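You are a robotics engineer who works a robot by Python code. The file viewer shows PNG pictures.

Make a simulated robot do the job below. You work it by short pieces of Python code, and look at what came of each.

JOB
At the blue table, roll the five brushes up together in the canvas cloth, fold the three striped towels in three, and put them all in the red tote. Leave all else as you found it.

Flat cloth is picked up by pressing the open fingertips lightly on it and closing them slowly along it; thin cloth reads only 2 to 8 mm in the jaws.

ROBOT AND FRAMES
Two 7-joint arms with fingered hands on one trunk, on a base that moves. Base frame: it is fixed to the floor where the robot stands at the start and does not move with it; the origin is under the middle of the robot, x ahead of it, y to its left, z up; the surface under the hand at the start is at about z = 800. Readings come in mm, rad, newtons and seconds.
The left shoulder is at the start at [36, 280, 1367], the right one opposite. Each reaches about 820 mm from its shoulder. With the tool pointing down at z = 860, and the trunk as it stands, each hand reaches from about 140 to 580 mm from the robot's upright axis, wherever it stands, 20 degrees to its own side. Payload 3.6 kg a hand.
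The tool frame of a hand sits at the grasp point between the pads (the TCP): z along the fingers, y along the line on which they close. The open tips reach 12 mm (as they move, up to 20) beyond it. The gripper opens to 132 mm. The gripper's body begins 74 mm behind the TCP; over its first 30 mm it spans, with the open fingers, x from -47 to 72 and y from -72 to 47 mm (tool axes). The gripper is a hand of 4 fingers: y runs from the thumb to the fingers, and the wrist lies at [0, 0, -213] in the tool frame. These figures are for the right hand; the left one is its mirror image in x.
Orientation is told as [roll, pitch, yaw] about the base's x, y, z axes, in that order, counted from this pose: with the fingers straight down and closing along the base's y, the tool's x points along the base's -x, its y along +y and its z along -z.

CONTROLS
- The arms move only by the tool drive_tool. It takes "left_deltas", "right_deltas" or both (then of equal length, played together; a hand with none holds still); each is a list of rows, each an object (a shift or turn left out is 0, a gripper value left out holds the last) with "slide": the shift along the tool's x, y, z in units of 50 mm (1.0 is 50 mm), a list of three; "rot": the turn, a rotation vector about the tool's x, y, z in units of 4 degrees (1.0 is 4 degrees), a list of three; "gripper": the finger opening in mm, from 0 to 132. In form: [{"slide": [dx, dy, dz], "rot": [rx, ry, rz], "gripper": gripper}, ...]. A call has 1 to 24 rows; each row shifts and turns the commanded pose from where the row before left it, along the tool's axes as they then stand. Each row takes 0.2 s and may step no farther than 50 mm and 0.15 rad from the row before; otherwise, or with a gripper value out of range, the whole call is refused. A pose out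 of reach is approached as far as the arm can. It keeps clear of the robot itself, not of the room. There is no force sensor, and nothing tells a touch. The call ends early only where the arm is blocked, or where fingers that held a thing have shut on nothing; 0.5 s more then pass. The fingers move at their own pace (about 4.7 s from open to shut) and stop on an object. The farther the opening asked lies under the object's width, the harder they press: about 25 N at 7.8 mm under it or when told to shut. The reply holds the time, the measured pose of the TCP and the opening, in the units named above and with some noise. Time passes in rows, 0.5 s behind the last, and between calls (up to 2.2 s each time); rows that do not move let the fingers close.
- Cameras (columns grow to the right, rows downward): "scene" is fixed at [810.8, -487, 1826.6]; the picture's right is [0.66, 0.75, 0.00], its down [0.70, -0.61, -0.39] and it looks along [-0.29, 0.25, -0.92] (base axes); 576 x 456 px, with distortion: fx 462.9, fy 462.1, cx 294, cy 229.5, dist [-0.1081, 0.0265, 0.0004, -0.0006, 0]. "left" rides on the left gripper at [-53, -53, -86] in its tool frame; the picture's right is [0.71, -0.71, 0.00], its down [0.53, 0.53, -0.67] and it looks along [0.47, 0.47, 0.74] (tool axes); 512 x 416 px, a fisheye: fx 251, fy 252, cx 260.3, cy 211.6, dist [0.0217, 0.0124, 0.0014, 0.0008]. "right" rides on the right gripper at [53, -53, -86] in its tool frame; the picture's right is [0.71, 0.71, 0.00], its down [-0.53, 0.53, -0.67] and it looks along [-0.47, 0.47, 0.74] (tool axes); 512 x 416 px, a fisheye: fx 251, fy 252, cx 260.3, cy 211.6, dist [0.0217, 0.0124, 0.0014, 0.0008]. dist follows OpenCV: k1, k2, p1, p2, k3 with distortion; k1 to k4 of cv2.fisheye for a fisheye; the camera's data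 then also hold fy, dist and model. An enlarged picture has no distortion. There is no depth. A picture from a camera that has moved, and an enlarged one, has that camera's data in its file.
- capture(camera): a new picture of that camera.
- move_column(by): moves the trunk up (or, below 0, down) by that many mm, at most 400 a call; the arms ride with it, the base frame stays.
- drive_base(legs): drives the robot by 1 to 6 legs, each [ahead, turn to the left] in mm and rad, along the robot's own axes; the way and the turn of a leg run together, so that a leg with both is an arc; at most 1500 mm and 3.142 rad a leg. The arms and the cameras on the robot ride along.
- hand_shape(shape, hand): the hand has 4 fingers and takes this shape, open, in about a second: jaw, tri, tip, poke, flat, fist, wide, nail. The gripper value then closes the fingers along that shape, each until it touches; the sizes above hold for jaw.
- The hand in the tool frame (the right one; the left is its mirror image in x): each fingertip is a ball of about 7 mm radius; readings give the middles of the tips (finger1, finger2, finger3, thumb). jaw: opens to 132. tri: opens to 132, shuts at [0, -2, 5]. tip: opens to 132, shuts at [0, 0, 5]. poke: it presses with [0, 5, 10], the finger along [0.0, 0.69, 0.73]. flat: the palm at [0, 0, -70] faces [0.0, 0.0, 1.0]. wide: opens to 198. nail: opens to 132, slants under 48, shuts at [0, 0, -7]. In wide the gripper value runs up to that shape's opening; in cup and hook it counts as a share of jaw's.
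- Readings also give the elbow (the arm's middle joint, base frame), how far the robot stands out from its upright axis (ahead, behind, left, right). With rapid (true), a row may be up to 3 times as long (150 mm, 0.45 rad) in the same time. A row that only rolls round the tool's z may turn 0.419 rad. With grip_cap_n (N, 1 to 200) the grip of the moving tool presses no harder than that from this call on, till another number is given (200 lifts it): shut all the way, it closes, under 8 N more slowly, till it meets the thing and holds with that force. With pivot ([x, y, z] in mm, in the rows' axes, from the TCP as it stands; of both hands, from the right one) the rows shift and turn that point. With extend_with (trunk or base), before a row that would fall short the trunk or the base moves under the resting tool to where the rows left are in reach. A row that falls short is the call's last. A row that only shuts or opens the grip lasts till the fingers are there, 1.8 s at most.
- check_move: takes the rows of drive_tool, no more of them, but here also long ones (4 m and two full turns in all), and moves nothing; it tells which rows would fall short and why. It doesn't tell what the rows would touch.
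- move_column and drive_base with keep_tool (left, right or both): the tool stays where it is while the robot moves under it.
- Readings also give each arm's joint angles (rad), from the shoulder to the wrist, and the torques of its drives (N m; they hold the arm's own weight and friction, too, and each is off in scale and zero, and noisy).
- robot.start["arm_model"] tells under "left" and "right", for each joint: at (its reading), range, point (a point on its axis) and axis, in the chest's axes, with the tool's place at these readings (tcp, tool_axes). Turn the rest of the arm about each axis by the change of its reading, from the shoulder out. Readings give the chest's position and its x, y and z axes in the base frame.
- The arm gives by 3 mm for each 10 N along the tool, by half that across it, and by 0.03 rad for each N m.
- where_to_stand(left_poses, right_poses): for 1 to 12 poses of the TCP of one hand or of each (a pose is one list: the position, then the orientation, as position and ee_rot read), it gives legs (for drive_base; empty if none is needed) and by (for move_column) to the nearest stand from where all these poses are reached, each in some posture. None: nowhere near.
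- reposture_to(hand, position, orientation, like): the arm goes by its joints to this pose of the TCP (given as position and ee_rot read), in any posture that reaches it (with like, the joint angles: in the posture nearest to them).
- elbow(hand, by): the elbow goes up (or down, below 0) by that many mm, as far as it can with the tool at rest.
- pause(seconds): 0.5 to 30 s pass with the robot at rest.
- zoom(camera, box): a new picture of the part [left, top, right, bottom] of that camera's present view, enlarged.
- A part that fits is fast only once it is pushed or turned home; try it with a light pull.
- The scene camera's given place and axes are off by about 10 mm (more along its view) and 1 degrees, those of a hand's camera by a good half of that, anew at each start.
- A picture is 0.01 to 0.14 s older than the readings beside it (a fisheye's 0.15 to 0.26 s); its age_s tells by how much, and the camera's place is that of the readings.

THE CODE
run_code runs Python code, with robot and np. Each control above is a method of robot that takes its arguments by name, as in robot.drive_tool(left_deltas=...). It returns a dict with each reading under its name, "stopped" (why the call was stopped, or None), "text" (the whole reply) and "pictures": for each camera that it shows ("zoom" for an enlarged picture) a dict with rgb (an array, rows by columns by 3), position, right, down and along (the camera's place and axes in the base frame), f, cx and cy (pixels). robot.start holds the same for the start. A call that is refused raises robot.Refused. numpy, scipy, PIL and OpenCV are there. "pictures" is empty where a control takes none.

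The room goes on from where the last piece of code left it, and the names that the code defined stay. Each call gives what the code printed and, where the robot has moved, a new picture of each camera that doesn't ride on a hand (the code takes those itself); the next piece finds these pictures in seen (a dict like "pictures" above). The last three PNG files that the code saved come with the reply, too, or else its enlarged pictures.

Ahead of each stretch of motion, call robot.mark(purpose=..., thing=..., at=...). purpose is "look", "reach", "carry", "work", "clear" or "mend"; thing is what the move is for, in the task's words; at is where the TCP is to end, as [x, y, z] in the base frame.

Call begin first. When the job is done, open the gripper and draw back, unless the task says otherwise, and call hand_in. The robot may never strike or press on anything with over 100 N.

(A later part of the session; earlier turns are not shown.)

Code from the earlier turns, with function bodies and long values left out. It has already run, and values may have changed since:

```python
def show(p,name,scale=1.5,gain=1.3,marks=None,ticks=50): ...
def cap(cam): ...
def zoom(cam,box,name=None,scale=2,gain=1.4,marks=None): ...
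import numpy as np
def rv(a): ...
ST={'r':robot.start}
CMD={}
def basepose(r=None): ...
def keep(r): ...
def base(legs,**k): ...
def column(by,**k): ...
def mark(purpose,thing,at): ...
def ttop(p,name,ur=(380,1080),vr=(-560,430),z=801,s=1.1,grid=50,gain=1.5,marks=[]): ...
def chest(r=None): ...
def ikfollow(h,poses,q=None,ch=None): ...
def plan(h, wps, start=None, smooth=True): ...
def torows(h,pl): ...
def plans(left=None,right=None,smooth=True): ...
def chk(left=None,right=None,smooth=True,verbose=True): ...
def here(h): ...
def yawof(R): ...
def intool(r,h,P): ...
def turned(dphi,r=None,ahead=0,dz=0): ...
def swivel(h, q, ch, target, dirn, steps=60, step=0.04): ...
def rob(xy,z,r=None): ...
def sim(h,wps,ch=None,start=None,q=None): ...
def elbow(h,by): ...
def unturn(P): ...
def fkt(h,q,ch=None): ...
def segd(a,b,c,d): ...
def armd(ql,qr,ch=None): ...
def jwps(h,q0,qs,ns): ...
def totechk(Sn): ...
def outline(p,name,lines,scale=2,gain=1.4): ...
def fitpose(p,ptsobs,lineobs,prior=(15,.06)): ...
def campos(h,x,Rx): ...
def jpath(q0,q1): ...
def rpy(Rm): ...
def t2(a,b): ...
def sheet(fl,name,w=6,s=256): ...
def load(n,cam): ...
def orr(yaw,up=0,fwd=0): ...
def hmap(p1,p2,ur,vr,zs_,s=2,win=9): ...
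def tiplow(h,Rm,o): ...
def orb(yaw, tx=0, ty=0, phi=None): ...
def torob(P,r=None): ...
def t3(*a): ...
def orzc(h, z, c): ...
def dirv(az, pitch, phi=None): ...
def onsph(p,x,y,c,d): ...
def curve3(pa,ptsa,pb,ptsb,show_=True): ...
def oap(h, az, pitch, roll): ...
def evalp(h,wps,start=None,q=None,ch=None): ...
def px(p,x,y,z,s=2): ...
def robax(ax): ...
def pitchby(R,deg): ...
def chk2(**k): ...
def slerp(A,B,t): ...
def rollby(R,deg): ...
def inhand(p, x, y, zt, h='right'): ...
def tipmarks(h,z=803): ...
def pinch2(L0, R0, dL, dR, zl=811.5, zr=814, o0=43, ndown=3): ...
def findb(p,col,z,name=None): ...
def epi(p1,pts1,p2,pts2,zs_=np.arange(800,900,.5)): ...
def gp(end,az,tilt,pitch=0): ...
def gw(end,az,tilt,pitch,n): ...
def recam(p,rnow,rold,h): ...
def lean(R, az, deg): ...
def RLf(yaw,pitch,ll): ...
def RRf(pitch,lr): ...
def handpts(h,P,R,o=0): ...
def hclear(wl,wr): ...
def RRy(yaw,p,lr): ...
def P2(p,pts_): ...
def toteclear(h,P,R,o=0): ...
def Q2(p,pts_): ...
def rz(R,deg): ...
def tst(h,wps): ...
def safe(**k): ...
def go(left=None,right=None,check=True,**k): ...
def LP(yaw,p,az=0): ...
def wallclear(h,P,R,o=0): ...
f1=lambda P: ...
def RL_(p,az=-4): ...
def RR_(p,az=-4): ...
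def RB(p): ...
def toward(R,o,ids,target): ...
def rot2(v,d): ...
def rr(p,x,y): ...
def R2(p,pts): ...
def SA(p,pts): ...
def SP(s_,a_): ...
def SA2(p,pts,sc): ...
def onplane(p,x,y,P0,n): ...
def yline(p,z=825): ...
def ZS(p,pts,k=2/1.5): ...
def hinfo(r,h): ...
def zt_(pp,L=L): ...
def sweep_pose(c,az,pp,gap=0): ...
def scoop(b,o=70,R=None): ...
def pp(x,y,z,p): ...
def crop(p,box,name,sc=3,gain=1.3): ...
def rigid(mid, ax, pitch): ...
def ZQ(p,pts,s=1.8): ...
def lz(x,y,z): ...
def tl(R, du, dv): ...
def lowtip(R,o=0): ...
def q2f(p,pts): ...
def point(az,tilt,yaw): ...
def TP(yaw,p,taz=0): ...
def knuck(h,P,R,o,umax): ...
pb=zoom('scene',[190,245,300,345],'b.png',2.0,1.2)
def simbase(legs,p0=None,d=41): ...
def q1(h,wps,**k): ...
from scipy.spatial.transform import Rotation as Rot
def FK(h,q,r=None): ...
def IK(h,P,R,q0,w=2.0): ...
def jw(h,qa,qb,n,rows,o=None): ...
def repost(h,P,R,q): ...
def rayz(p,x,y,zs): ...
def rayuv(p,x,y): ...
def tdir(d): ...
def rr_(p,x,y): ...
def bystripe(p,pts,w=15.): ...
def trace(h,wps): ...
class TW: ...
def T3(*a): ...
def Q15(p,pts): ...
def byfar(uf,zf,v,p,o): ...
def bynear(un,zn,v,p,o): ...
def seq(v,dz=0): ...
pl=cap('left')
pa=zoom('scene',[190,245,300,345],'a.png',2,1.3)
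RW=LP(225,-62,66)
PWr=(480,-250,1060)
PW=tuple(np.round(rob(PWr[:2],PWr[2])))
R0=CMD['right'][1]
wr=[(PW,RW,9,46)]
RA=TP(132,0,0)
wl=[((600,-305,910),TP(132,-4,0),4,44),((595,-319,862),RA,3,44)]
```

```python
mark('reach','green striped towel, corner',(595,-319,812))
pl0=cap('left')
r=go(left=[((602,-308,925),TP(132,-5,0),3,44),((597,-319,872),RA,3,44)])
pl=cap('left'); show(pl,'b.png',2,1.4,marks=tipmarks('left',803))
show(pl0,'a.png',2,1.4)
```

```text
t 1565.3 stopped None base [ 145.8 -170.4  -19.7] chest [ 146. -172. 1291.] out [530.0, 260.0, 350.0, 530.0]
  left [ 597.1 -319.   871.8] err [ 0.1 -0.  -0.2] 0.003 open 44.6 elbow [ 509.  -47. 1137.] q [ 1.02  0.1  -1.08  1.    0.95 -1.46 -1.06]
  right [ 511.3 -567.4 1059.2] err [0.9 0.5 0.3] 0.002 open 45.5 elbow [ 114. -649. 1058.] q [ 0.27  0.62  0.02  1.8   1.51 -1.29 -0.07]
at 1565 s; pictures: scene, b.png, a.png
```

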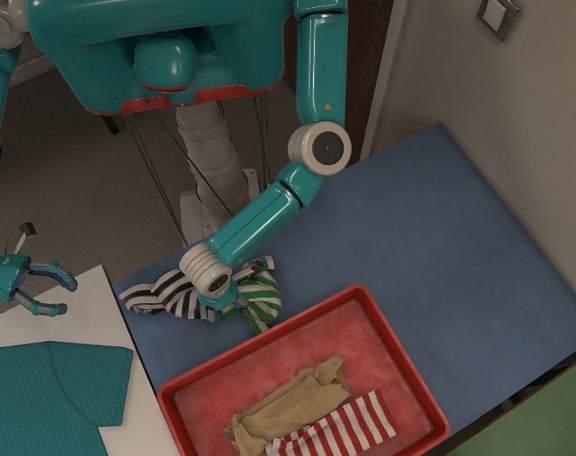

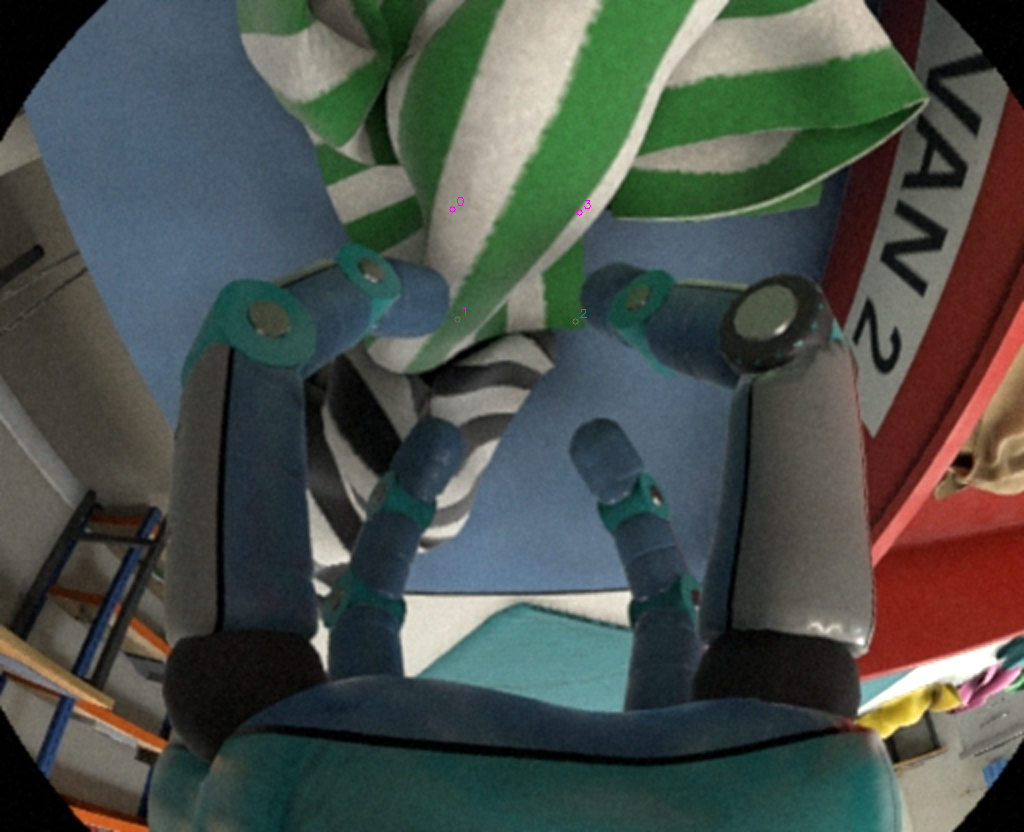

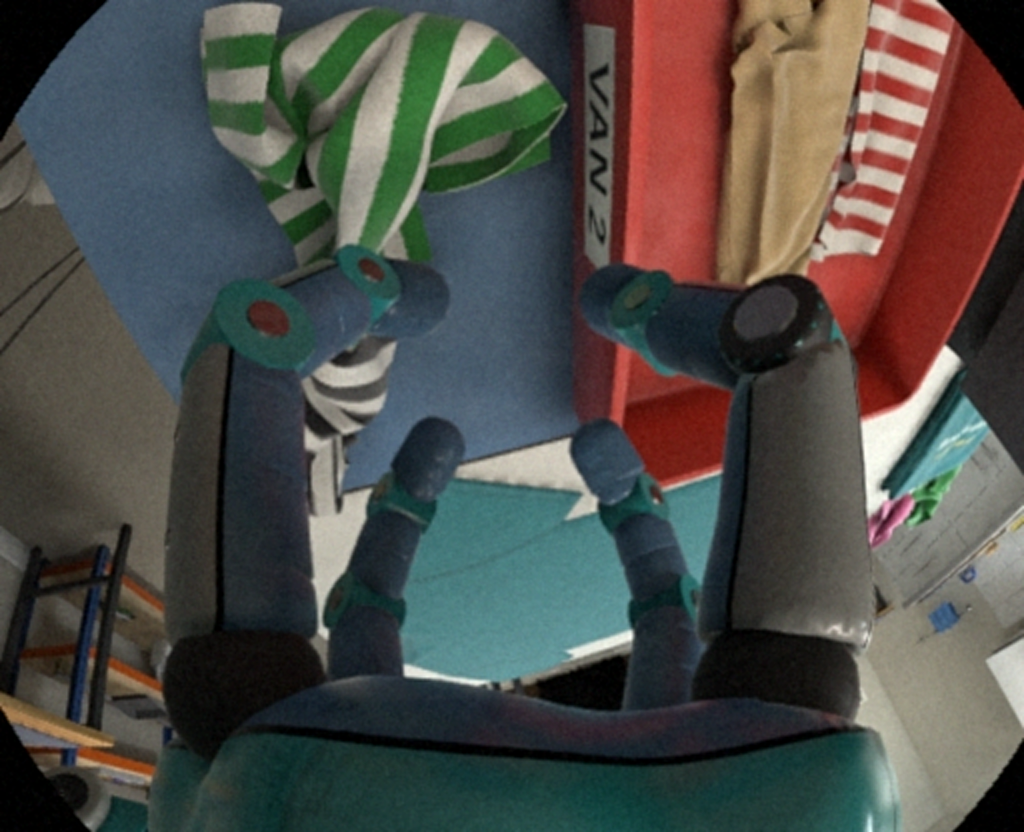

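```python
for n,a,b in [('corner',(370,688),(585,328)),('1/2',(350,635),(549,329)),('2/3',(330,585),(507,330)),('3/4',(302,540),(478,337)),('4/5',(280,497),(430,372)),('5/6',(262,443),(408,372)),('loop tip',(820,688),(926,100))]:
    print(n); t3((pb,)+a,(pl,)+b)
# ridge flank: intersect left-camera rays with planes
for z in (820,830,840): print(z,Q2(pl,[(545,268,z),(590,225,z),(630,170,z)]), Q2(pb,[(430,520,z),(500,528,z),(560,520,z)]))
```

```text
corner
uv [ 620. -347.  799.] rob [506.  -6. 799.] [0.6, 0.6]
1/2
uv [ 607. -346.  801.] rob [493.  -9. 801.] [0.9, 0.9]
2/3
uv [ 592. -345.  801.] rob [479. -14. 801.] [0.3, 0.3]
3/4
uv [ 580. -346.  805.] rob [468. -18. 805.] [1.6, 1.6]
4/5
uv [ 569. -346.  823.] rob [458. -22. 823.] [2.2, 2.2]
5/6
uv [ 559. -344.  826.] rob [448. -24. 826.] [1.4, 1.4]
loop tip
uv [ 687. -252.  859.] rob [536. 106. 859.] [0.3, 0.3]
820 [(606, -313), (619, -300), (630, -283)] [(594, -315), (604, -301), (610, -287)]
830 [(606, -308), (618, -296), (628, -281)] [(597, -315), (607, -301), (613, -287)]
840 [(606, -304), (617, -292), (626, -279)] [(600, -315), (610, -301), (615, -287)]
at 1565 s; pictures: none, as the robot has not moved
```

```python
r=go(left=[((611,-333,850),RA,5,14),((611,-333,818),RA,3,14),((596,-321,817),RA,6,44)])
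print(r['left_fingertips'])
pl=cap('left'); show(pl,'b.png',2,1.4,marks=tipmarks('left',803))
pa=zoom('scene',[190,255,300,345],'a.png',2,1.3)
```

```text
t 1568.9 stopped None base [ 145.8 -170.4  -19.6] chest [ 146. -172. 1291.] out [530.0, 260.0, 350.0, 530.0]
  left [ 595.9 -321.   817.1] err [-0.1 -0.   0.1] 0.004 open 44.6 elbow [ 485.  -69. 1124.] q [ 0.99 -0.   -1.09  0.75  0.91 -1.31 -1.16]
  right [ 509.7 -567.9 1059.4] err [-0.6  0.1  0.5] 0.002 open 45.5 elbow [ 113. -649. 1058.] q [ 0.27  0.62  0.02  1.8   1.51 -1.29 -0.07]
[[-28.3, -0.1, 4.3], [-0.7, 29.2, 4.5], [29.2, 0.4, 5.4], [0.1, -29.2, 5.0]]
at 1569 s; pictures: scene, b.png, a.png
```

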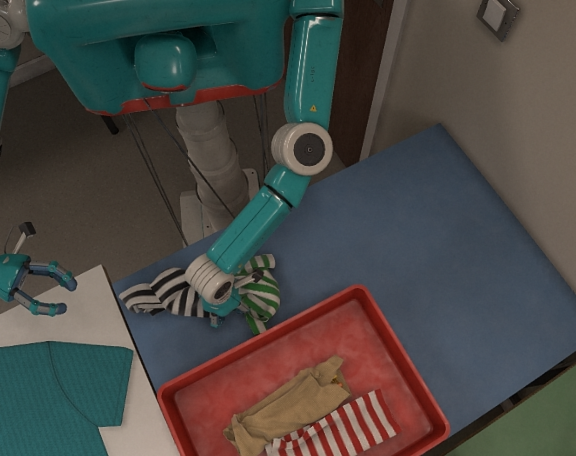

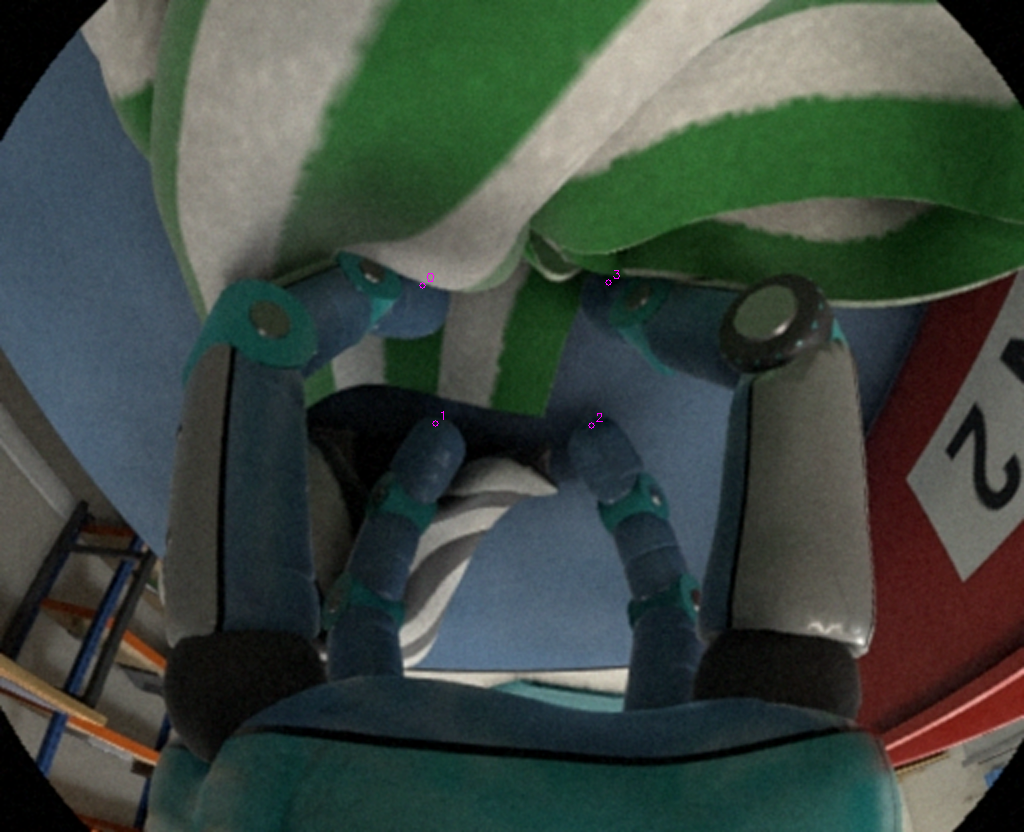

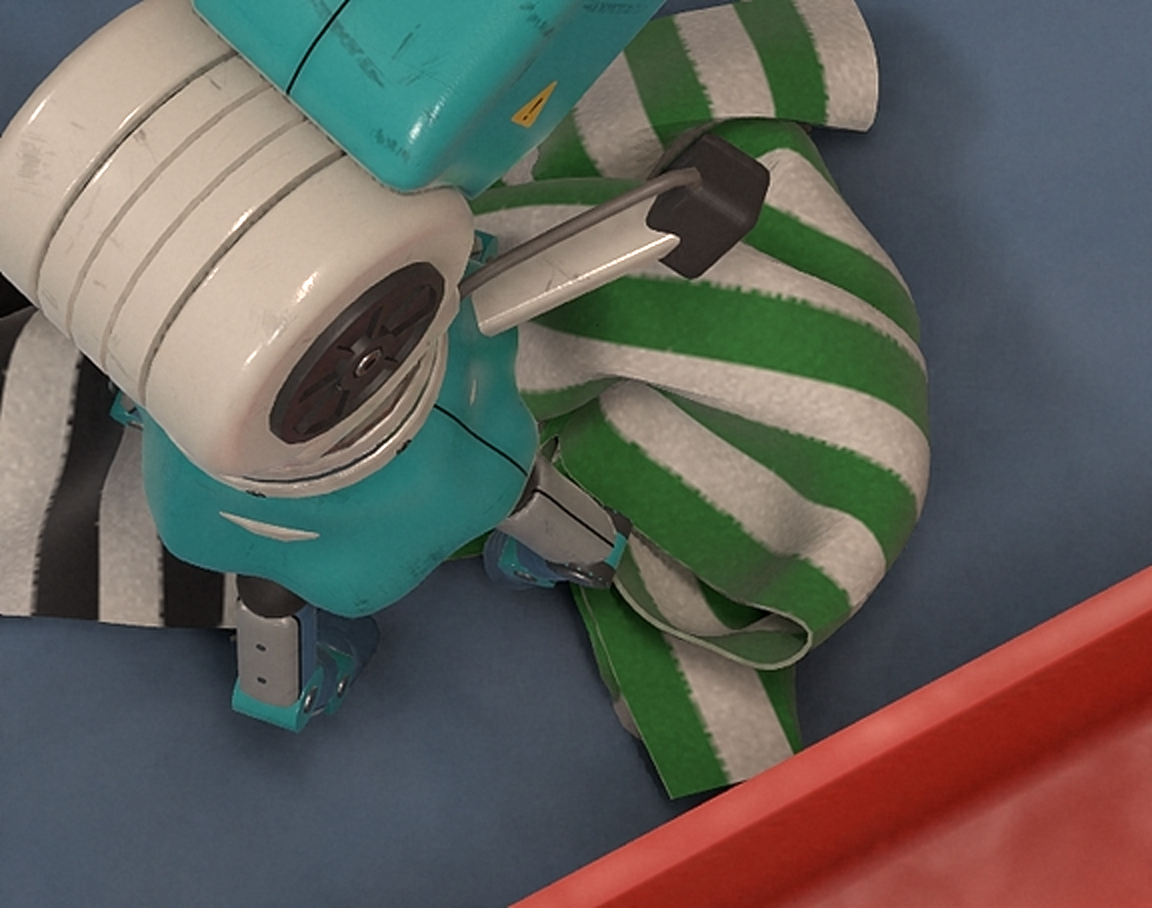

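```python
print(Q2(pl,[(543,415,803),(487,403,803),(437,393,803),(580,290,803)]))
r=go(left=[((602,-326,850),RA,3,48),((590,-314,862),RA,2,48)])
pl=cap('left'); show(pl,'b.png',2,1.4,marks=tipmarks('left',803))
```

```text
[(602, -339), (588, -334), (576, -330), (611, -303)]
t 1570.4 stopped None base [ 145.8 -170.4  -19.6] chest [ 146. -172. 1291.] out [530.0, 260.0, 350.0, 530.0]
  left [ 590.1 -313.3  862.6] err [0.1 0.7 0.6] 0.004 open 48.2 elbow [ 506.  -41. 1127.] q [ 0.98  0.11 -1.07  1.03  0.92 -1.46 -1.05]
  right [ 509.7 -567.9 1059.4] err [-0.6  0.1  0.5] 0.002 open 45.5 elbow [ 113. -649. 1058.] q [ 0.27  0.62  0.02  1.8   1.51 -1.29 -0.07]
at 1570 s; pictures: scene, b.png
```

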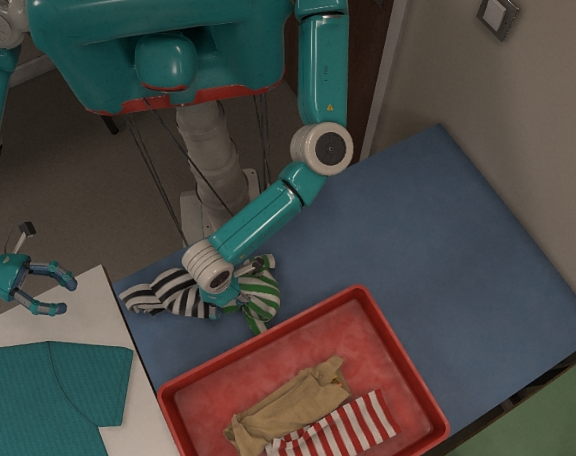

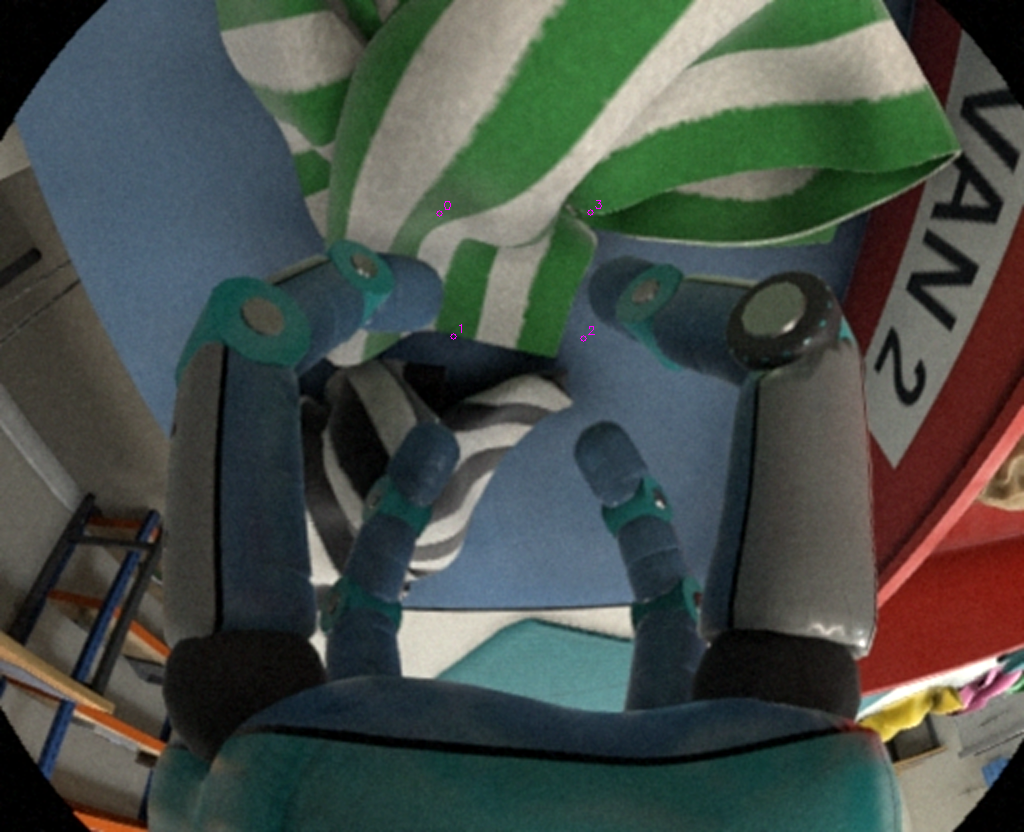

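```python
RA=TP(117,0,0)
r=go(left=[((585.5,-308.5,846),RA,3,42),((585.5,-308.5,811),RA,4)])
print(r['left_fingertips'])
pl=cap('left'); show(pl,'b.png',2,1.4,marks=tipmarks('left',803))
```

```text
t 1572.1 stopped None base [ 145.8 -170.4  -19.6] chest [ 145. -172. 1291.] out [520.0, 260.0, 350.0, 530.0]
  left [ 585.9 -308.7  813.2] err [ 0.4 -0.2  2.2] 0.004 open 42.5 elbow [ 491.  -49. 1116.] q [ 0.95  0.06 -1.14  0.88  0.92 -1.32 -1.37]
  right [ 509.4 -567.8 1059.6] err [-1.   0.2  0.7] 0.002 open 45.5 elbow [ 113. -649. 1058.] q [ 0.27  0.62  0.02  1.8   1.51 -1.29 -0.07]
[[-28.1, 0.0, 4.6], [0.0, 26.2, 5.1], [26.8, 0.1, 5.3], [0.3, -28.6, 5.5]]
at 1572 s; pictures: scene, b.png
```

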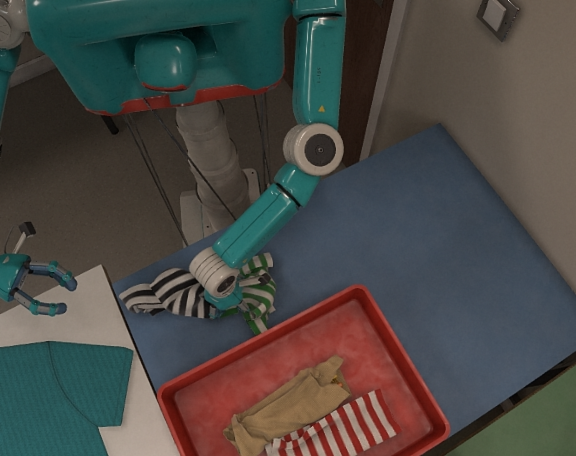

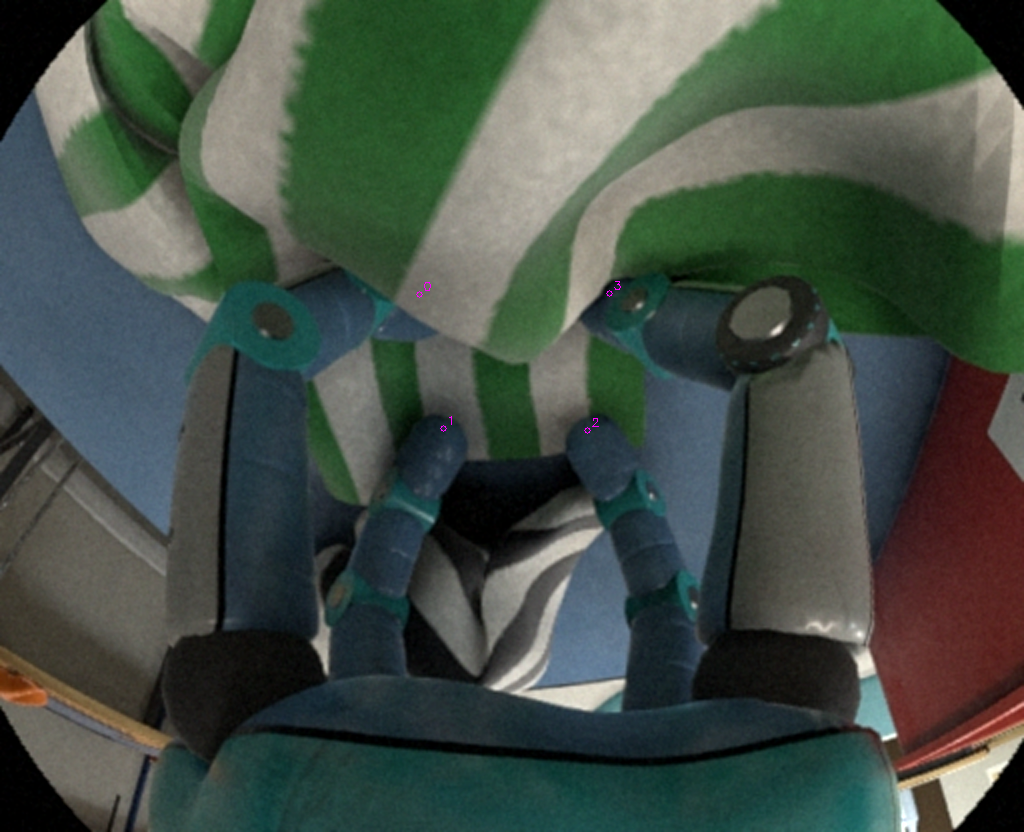

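```python
mark('work','green striped towel',(570,-290,900))
r=go(left=[(None,None,1,0)],grip_cap_n=14)
print(r['left_fingertips'])
r=go(left=[((585,-306,835),None,2),((575,-285,905),TP(120,-6,0),3)])
print(r['left_fingertips'])
pl=cap('left'); show(pl,'b.png',2,1.4)
pr=cap('right'); show(pr,'c.png',2,1.4)
pa=zoom('scene',[180,230,310,345],'a.png',2,1.3)
```

```text
t 1574.7 stopped None base [ 145.8 -170.4  -19.6] chest [ 145. -172. 1291.] out [520.0, 260.0, 350.0, 530.0]
  left [ 585.6 -309.1  814.8] err [ 0.1 -0.6  3.8] 0.006 open 1.4 elbow [ 492.  -49. 1116.] q [ 0.96  0.06 -1.14  0.88  0.92 -1.32 -1.36]
  right [ 509.2 -567.7 1059.4] err [-1.2  0.3  0.5] 0.002 open 45.5 elbow [ 113. -649. 1058.] q [ 0.27  0.62  0.02  1.8   1.51 -1.29 -0.07]
[[-8.1, 0.0, 6.4], [0.3, 9.9, 6.4], [11.1, 0.9, 6.5], [0.3, -9.6, 6.4]]
t 1576.2 stopped None base [ 145.8 -170.4  -19.6] chest [ 146. -172. 1290.] out [520.0, 260.0, 360.0, 530.0]
  left [ 574.5 -284.3  905.2] err [-0.5  0.7  0.2] 0.003 open 1.4 elbow [ 529.    5. 1135.] q [ 0.99  0.28 -1.14  1.43  0.9  -1.57 -1.04]
  right [ 509.8 -567.9 1059.4] err [-0.5  0.1  0.5] 0.000 open 45.5 elbow [ 114. -649. 1057.] q [ 0.27  0.63  0.02  1.8   1.51 -1.3  -0.07]
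[[-8.1, 0.0, 6.4], [0.3, 9.9, 6.4], [11.1, 0.9, 6.5], [0.3, -9.6, 6.4]]
at 1578 s; pictures: scene, b.png, c.png, a.png
```

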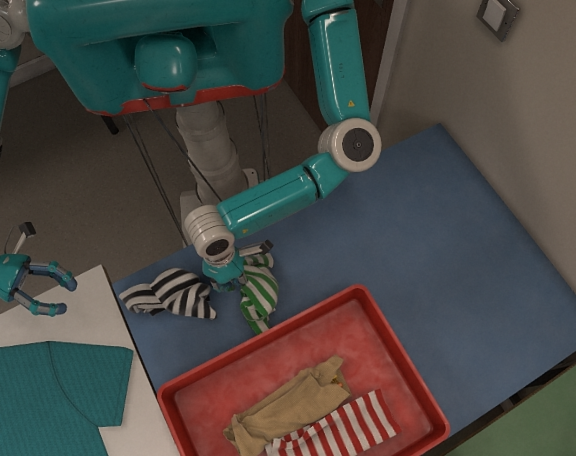

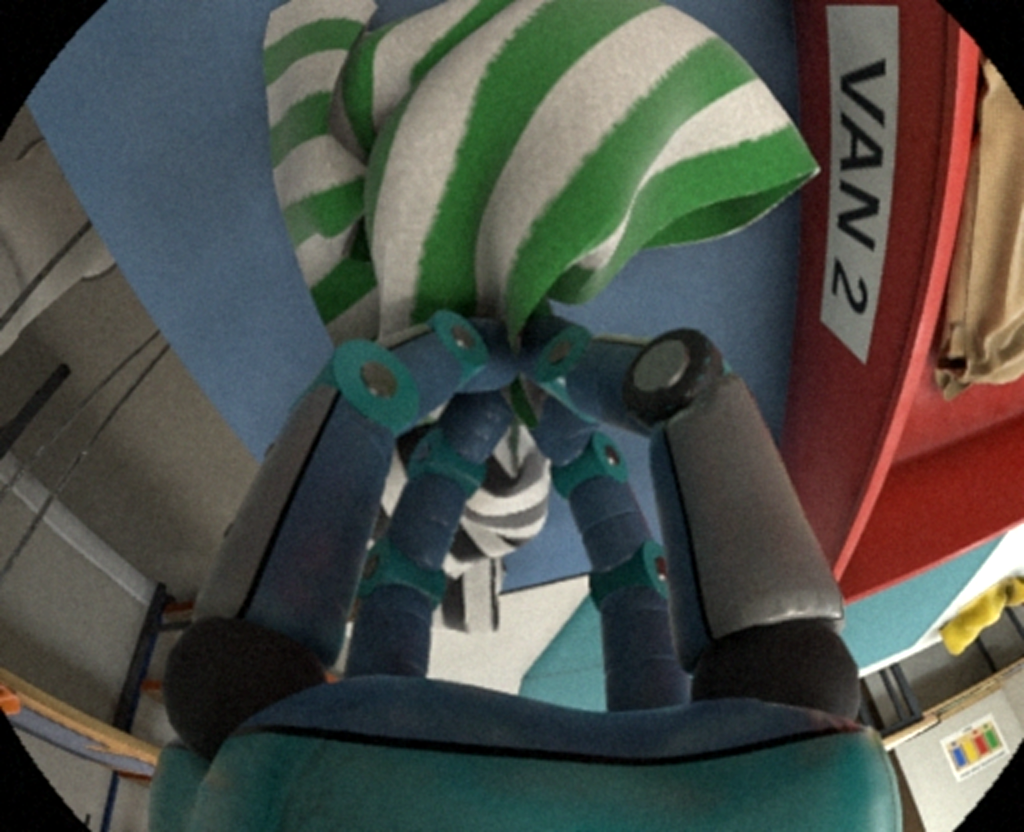

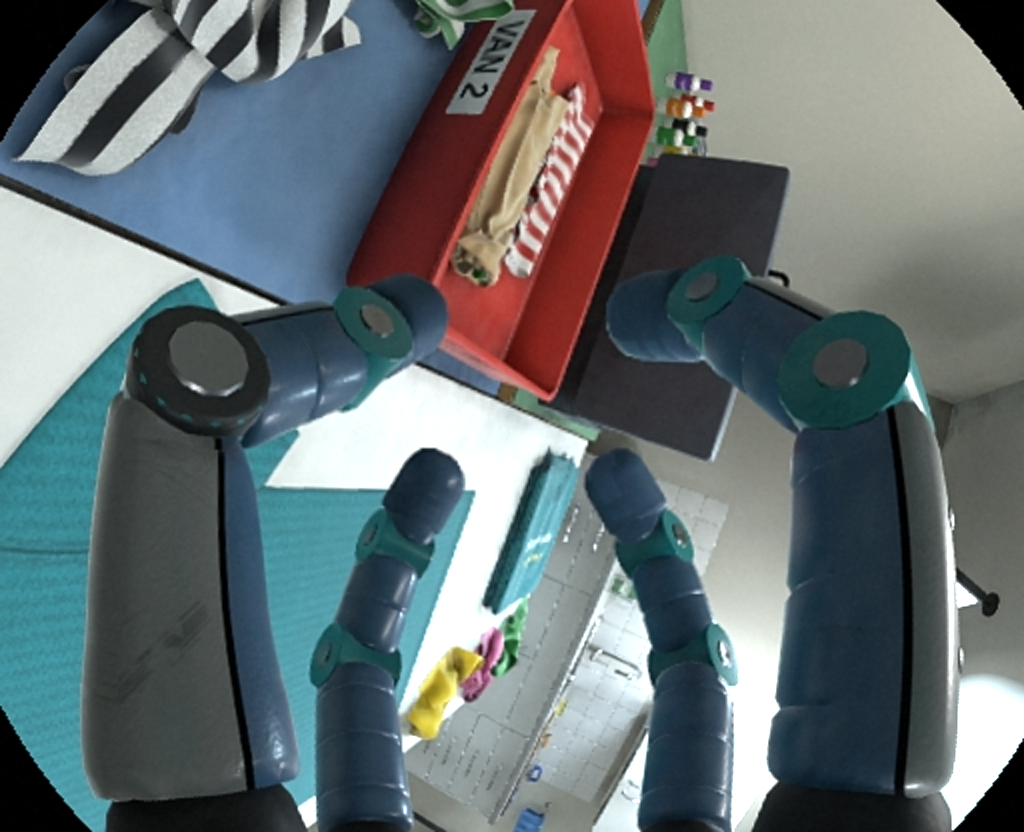

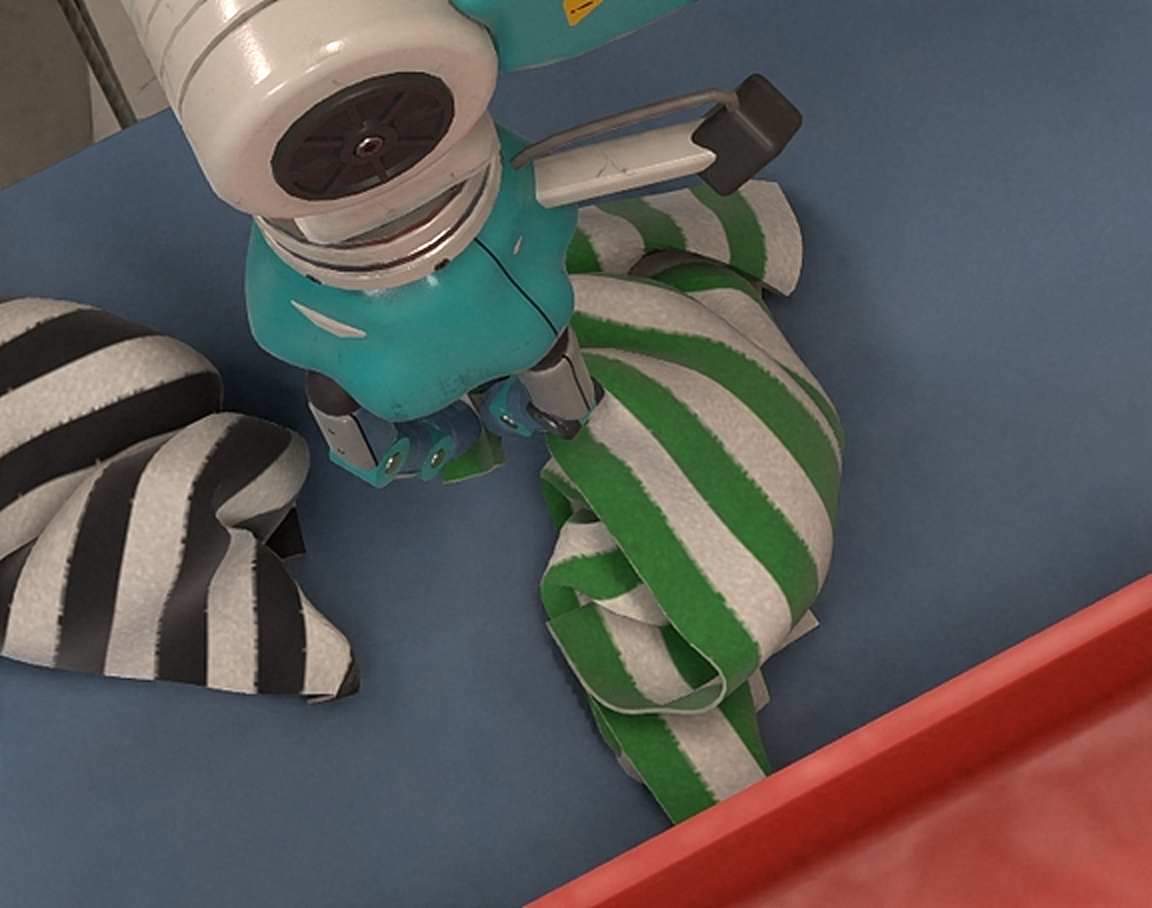

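```python
wl=[(tuple(np.round(rob((455,45),1040))),LP(140,-20,0),5),(tuple(np.round(rob((465,55),1200))),LP(140,-38,0),6)]
trace('left',wl); tst('left',wl)
r=go(left=wl)
r=base([[-50,20]])
HD=float(basepose()[2])
pl=cap('left'); show(pl,'b.png',2,1.4)
pr=cap('right'); show(pr,'c.png',2,1.4)
pa=zoom('scene',[220,150,380,310],'a.png',2,1.3)
```

```text
left (np.float64(589.0), np.float64(-281.0), np.float64(1040.0)) q [ 1.12  0.41 -1.04  1.79  0.86 -1.75 -0.87] elb [ 561.   25. 1187.]
left (np.float64(602.0), np.float64(-275.0), np.float64(1200.0)) q [ 1.35  0.49 -0.91  2.    0.85 -1.94 -0.8 ] elb [ 582.   20. 1269.]
vmax 25 err 0.0
left q [ 1.35  0.49 -0.91  2.    0.85 -1.94 -0.8 ] elbow vmax 25 zmin 1144 rob [ 347.  326. 1269.] err 0.0 ['every row is in reach']
t 1582.9 stopped None base [ 145.7 -170.4  -19.6] chest [ 146. -172. 1292.] out [520.0, 260.0, 400.0, 530.0]
  left [ 601.8 -275.  1200.1] err [-0.2  0.   0.1] 0.004 open 1.4 elbow [ 586.   35. 1329.] q [ 1.52  0.61 -1.1   2.01  1.01 -1.76 -0.66]
  right [ 509.9 -568.1 1058.9] err [-0.5 -0.1  0. ] 0.003 open 45.5 elbow [ 113. -648. 1058.] q [ 0.27  0.62  0.02  1.79  1.51 -1.29 -0.08]
t 1585.1 stopped None base [  97.2 -177.9    0.1] chest [  97. -177. 1292.] out [520.0, 260.0, 400.0, 530.0]
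  left [ 561.  -117.3 1199.9] err [0. 0. 0.] 0.000 open 1.4 elbow [ 440.  169. 1329.] q [ 1.52  0.61 -1.1   2.01  1.01 -1.76 -0.66]
  right [ 575.6 -424.5 1059.2] err [0. 0. 0.] 0.000 open 45.5 elbow [ 230. -636. 1059.] q [ 0.27  0.62  0.02  1.8   1.51 -1.29 -0.08]
at 1586 s; pictures: scene, b.png, c.png, a.png
```

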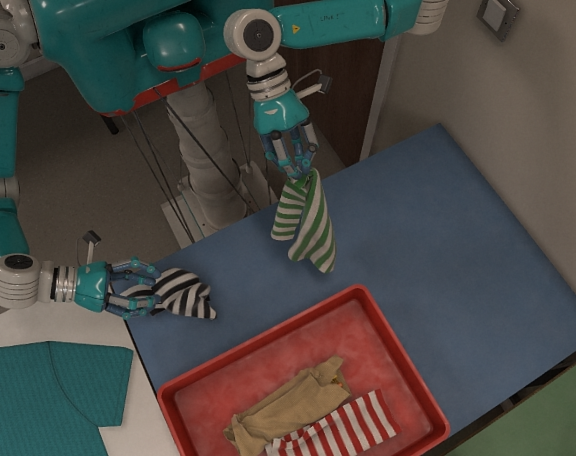

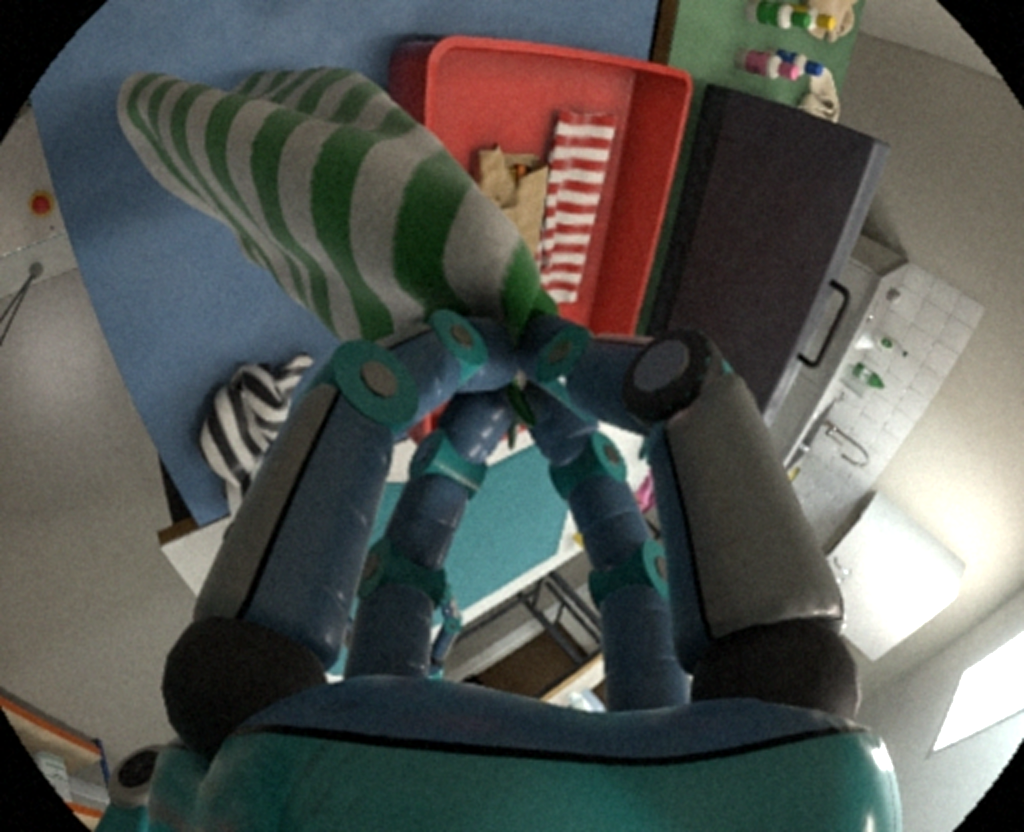

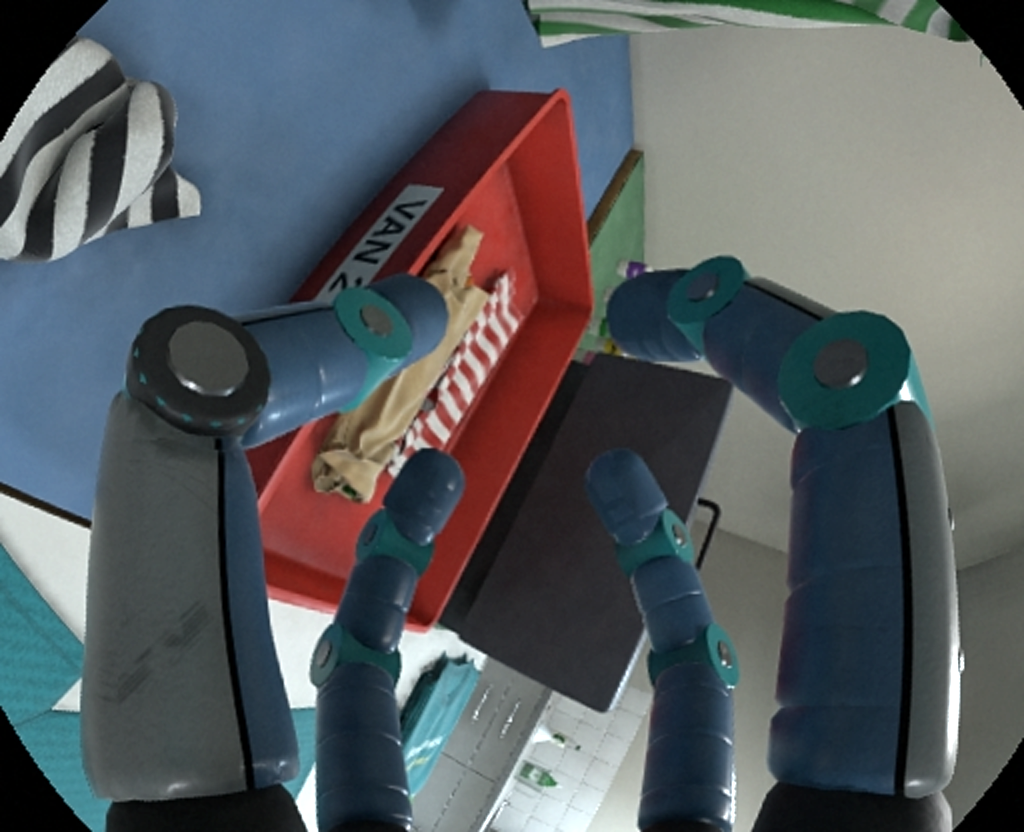

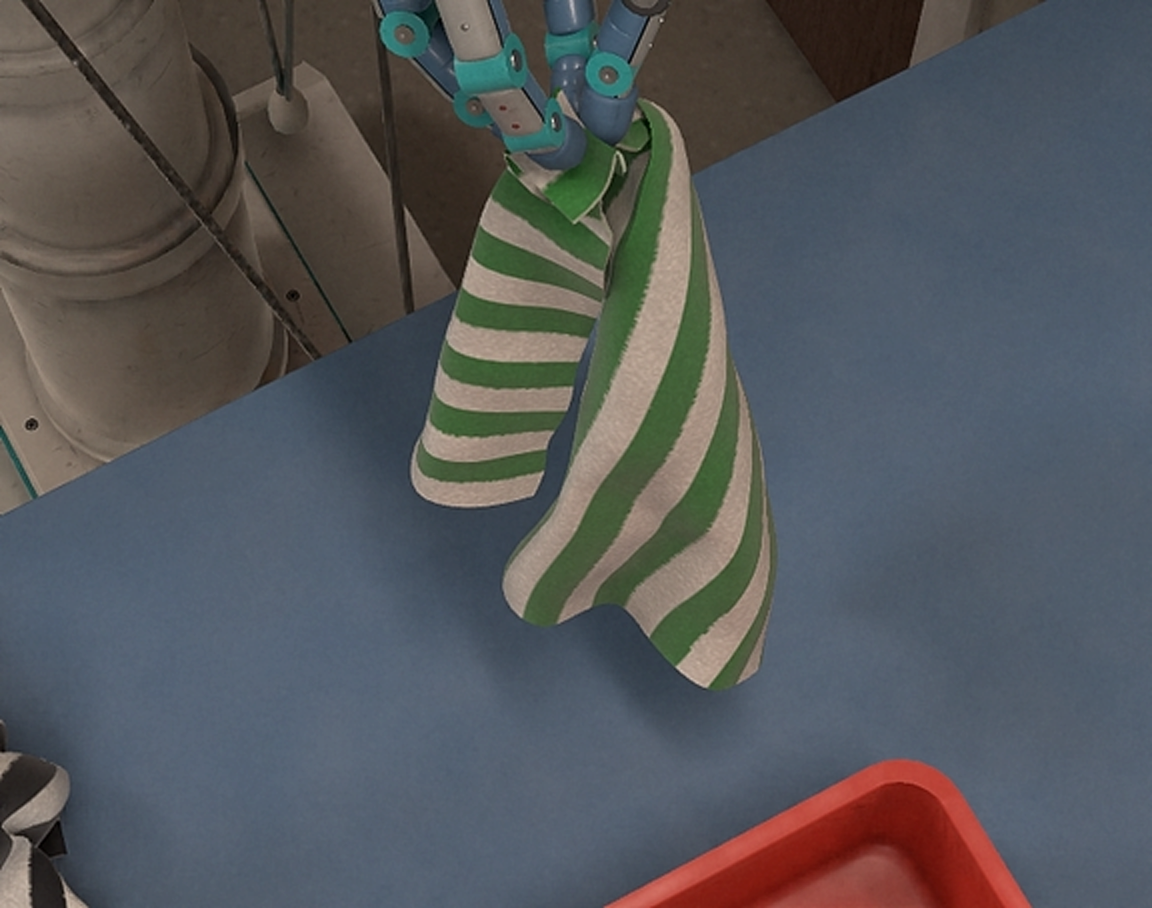

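```python
RG=TP(225,-76,92)
wr=[((548,-300,1020),RG,6,44)]
tst('right',wr)
mark('reach','green striped towel, second corner',(550,-160,1010))
r=go(right=wr)
pr=cap('right'); show(pr,'c.png',2,1.4)
pa=zoom('scene',[250,160,360,280],'a.png',2,1.3)
```

```text
right q [ 0.4   0.38 -0.16  1.46  1.73 -1.44 -0.53] elbow vmax -559 zmin 1037 rob [ 175. -382. 1037.] err 0.0 ['every row is in reach']
t 1591.4 stopped None base [  97.2 -178.     0.3] chest [  97. -177. 1292.] out [500.0, 260.0, 400.0, 450.0]
  left [ 560.8 -117.  1200. ] err [-0.2  0.3  0.1] 0.002 open 1.4 elbow [ 440.  169. 1329.] q [ 1.52  0.61 -1.1   2.01  1.01 -1.76 -0.66]
  right [ 548.1 -300.5 1019.8] err [ 0.1 -0.5 -0.2] 0.004 open 43.7 elbow [ 273. -561. 1038.] q [ 0.4   0.39 -0.16  1.46  1.74 -1.44 -0.53]
at 1591 s; pictures: scene, c.png, a.png
```

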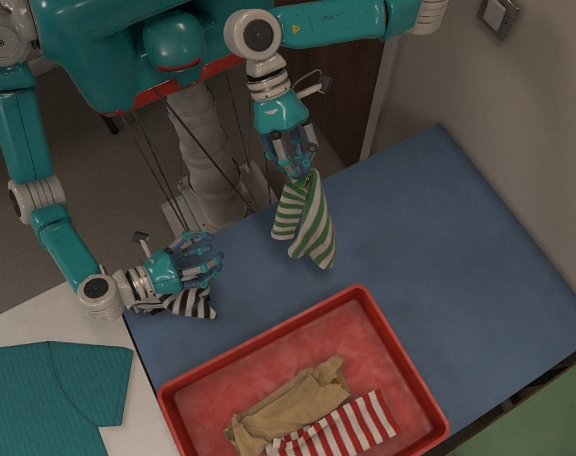

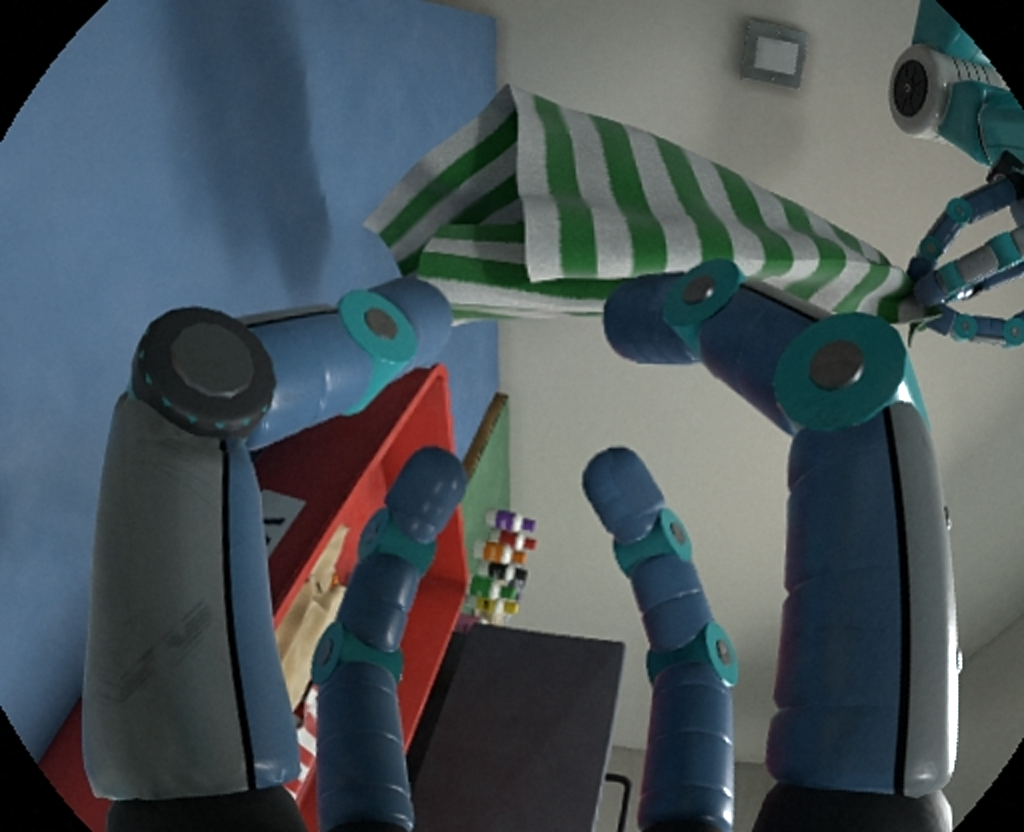

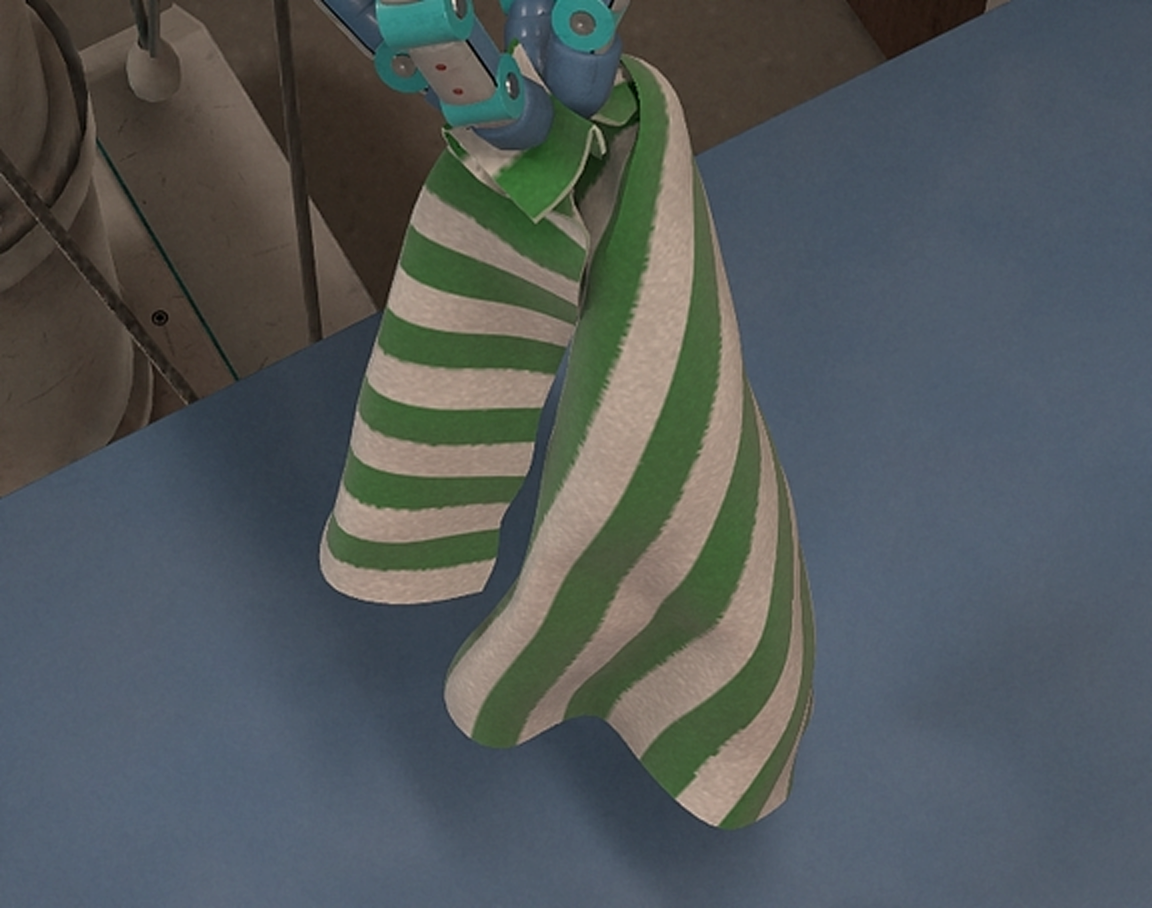

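```python
for n,a,b in [('G2',(485,590),(530,281)),('18/17',(495,558),(562,277)),('17/16',(500,527),(597,279)),('16/15',(516,497),(635,275)),('cone bottom mid',(400,603),(520,200)),('cone right',(320,555),(510,86))]:
    print(n); t3((pa,)+a,(pr,)+b)
```

```text
G2
uv [ 587. -144.  987.] rob [490.  31. 987.] [2.3, 2.3]
18/17
uv [ 585. -140. 1002.] rob [ 488.   36. 1002.] [1.7, 1.7]
17/16
uv [ 585. -138. 1019.] rob [ 488.   38. 1019.] [1.7, 1.7]
16/15
uv [ 584. -133. 1037.] rob [ 487.   42. 1037.] [0.4, 0.4]
cone bottom mid
uv [ 559. -157.  977.] rob [462.  19. 977.] [14.7, 14.7]
cone right
uv [ 520. -169.  970.] rob [423.   7. 970.] [27.2, 27.2]
at 1591 s; pictures: none, as the robot has not moved
```

```python
wl=[((580,-130,1200),TP(30,-34,0),16)]
trace('left',wl); tst('left',wl)
r=go(left=wl)
r=robot.pause(seconds=1.0); ST['r']=r
pr=cap('right'); show(pr,'c.png',2,1.4)
pa=zoom('scene',[250,160,370,290],'a.png',2,1.3)
```

```text
left (580, -130, 1200) q [ 1.76  0.64 -1.36  1.87  1.22 -1.49 -2.57] elb [ 431.  157. 1397.]
vmax 171 err 0.0
left q [ 1.76  0.64 -1.36  1.87  1.22 -1.49 -2.57] elbow vmax 171 zmin 1333 rob [ 336.  333. 1397.] err 0.0 ['every row is in reach']
t 1595.0 stopped None base [  97.2 -178.     0.3] chest [  97. -177. 1292.] out [510.0, 250.0, 380.0, 450.0]
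  left [ 579.5 -130.4 1200.3] err [-0.5 -0.4  0.3] 0.003 open 1.3 elbow [ 431.  157. 1397.] q [ 1.75  0.64 -1.35  1.88  1.22 -1.5  -2.56]
  right [ 548.  -300.9 1019.7] err [ 0.  -0.9 -0.3] 0.003 open 43.7 elbow [ 273. -561. 1038.] q [ 0.4   0.39 -0.16  1.46  1.74 -1.44 -0.53]
at 1596 s; pictures: scene, c.png, a.png
```

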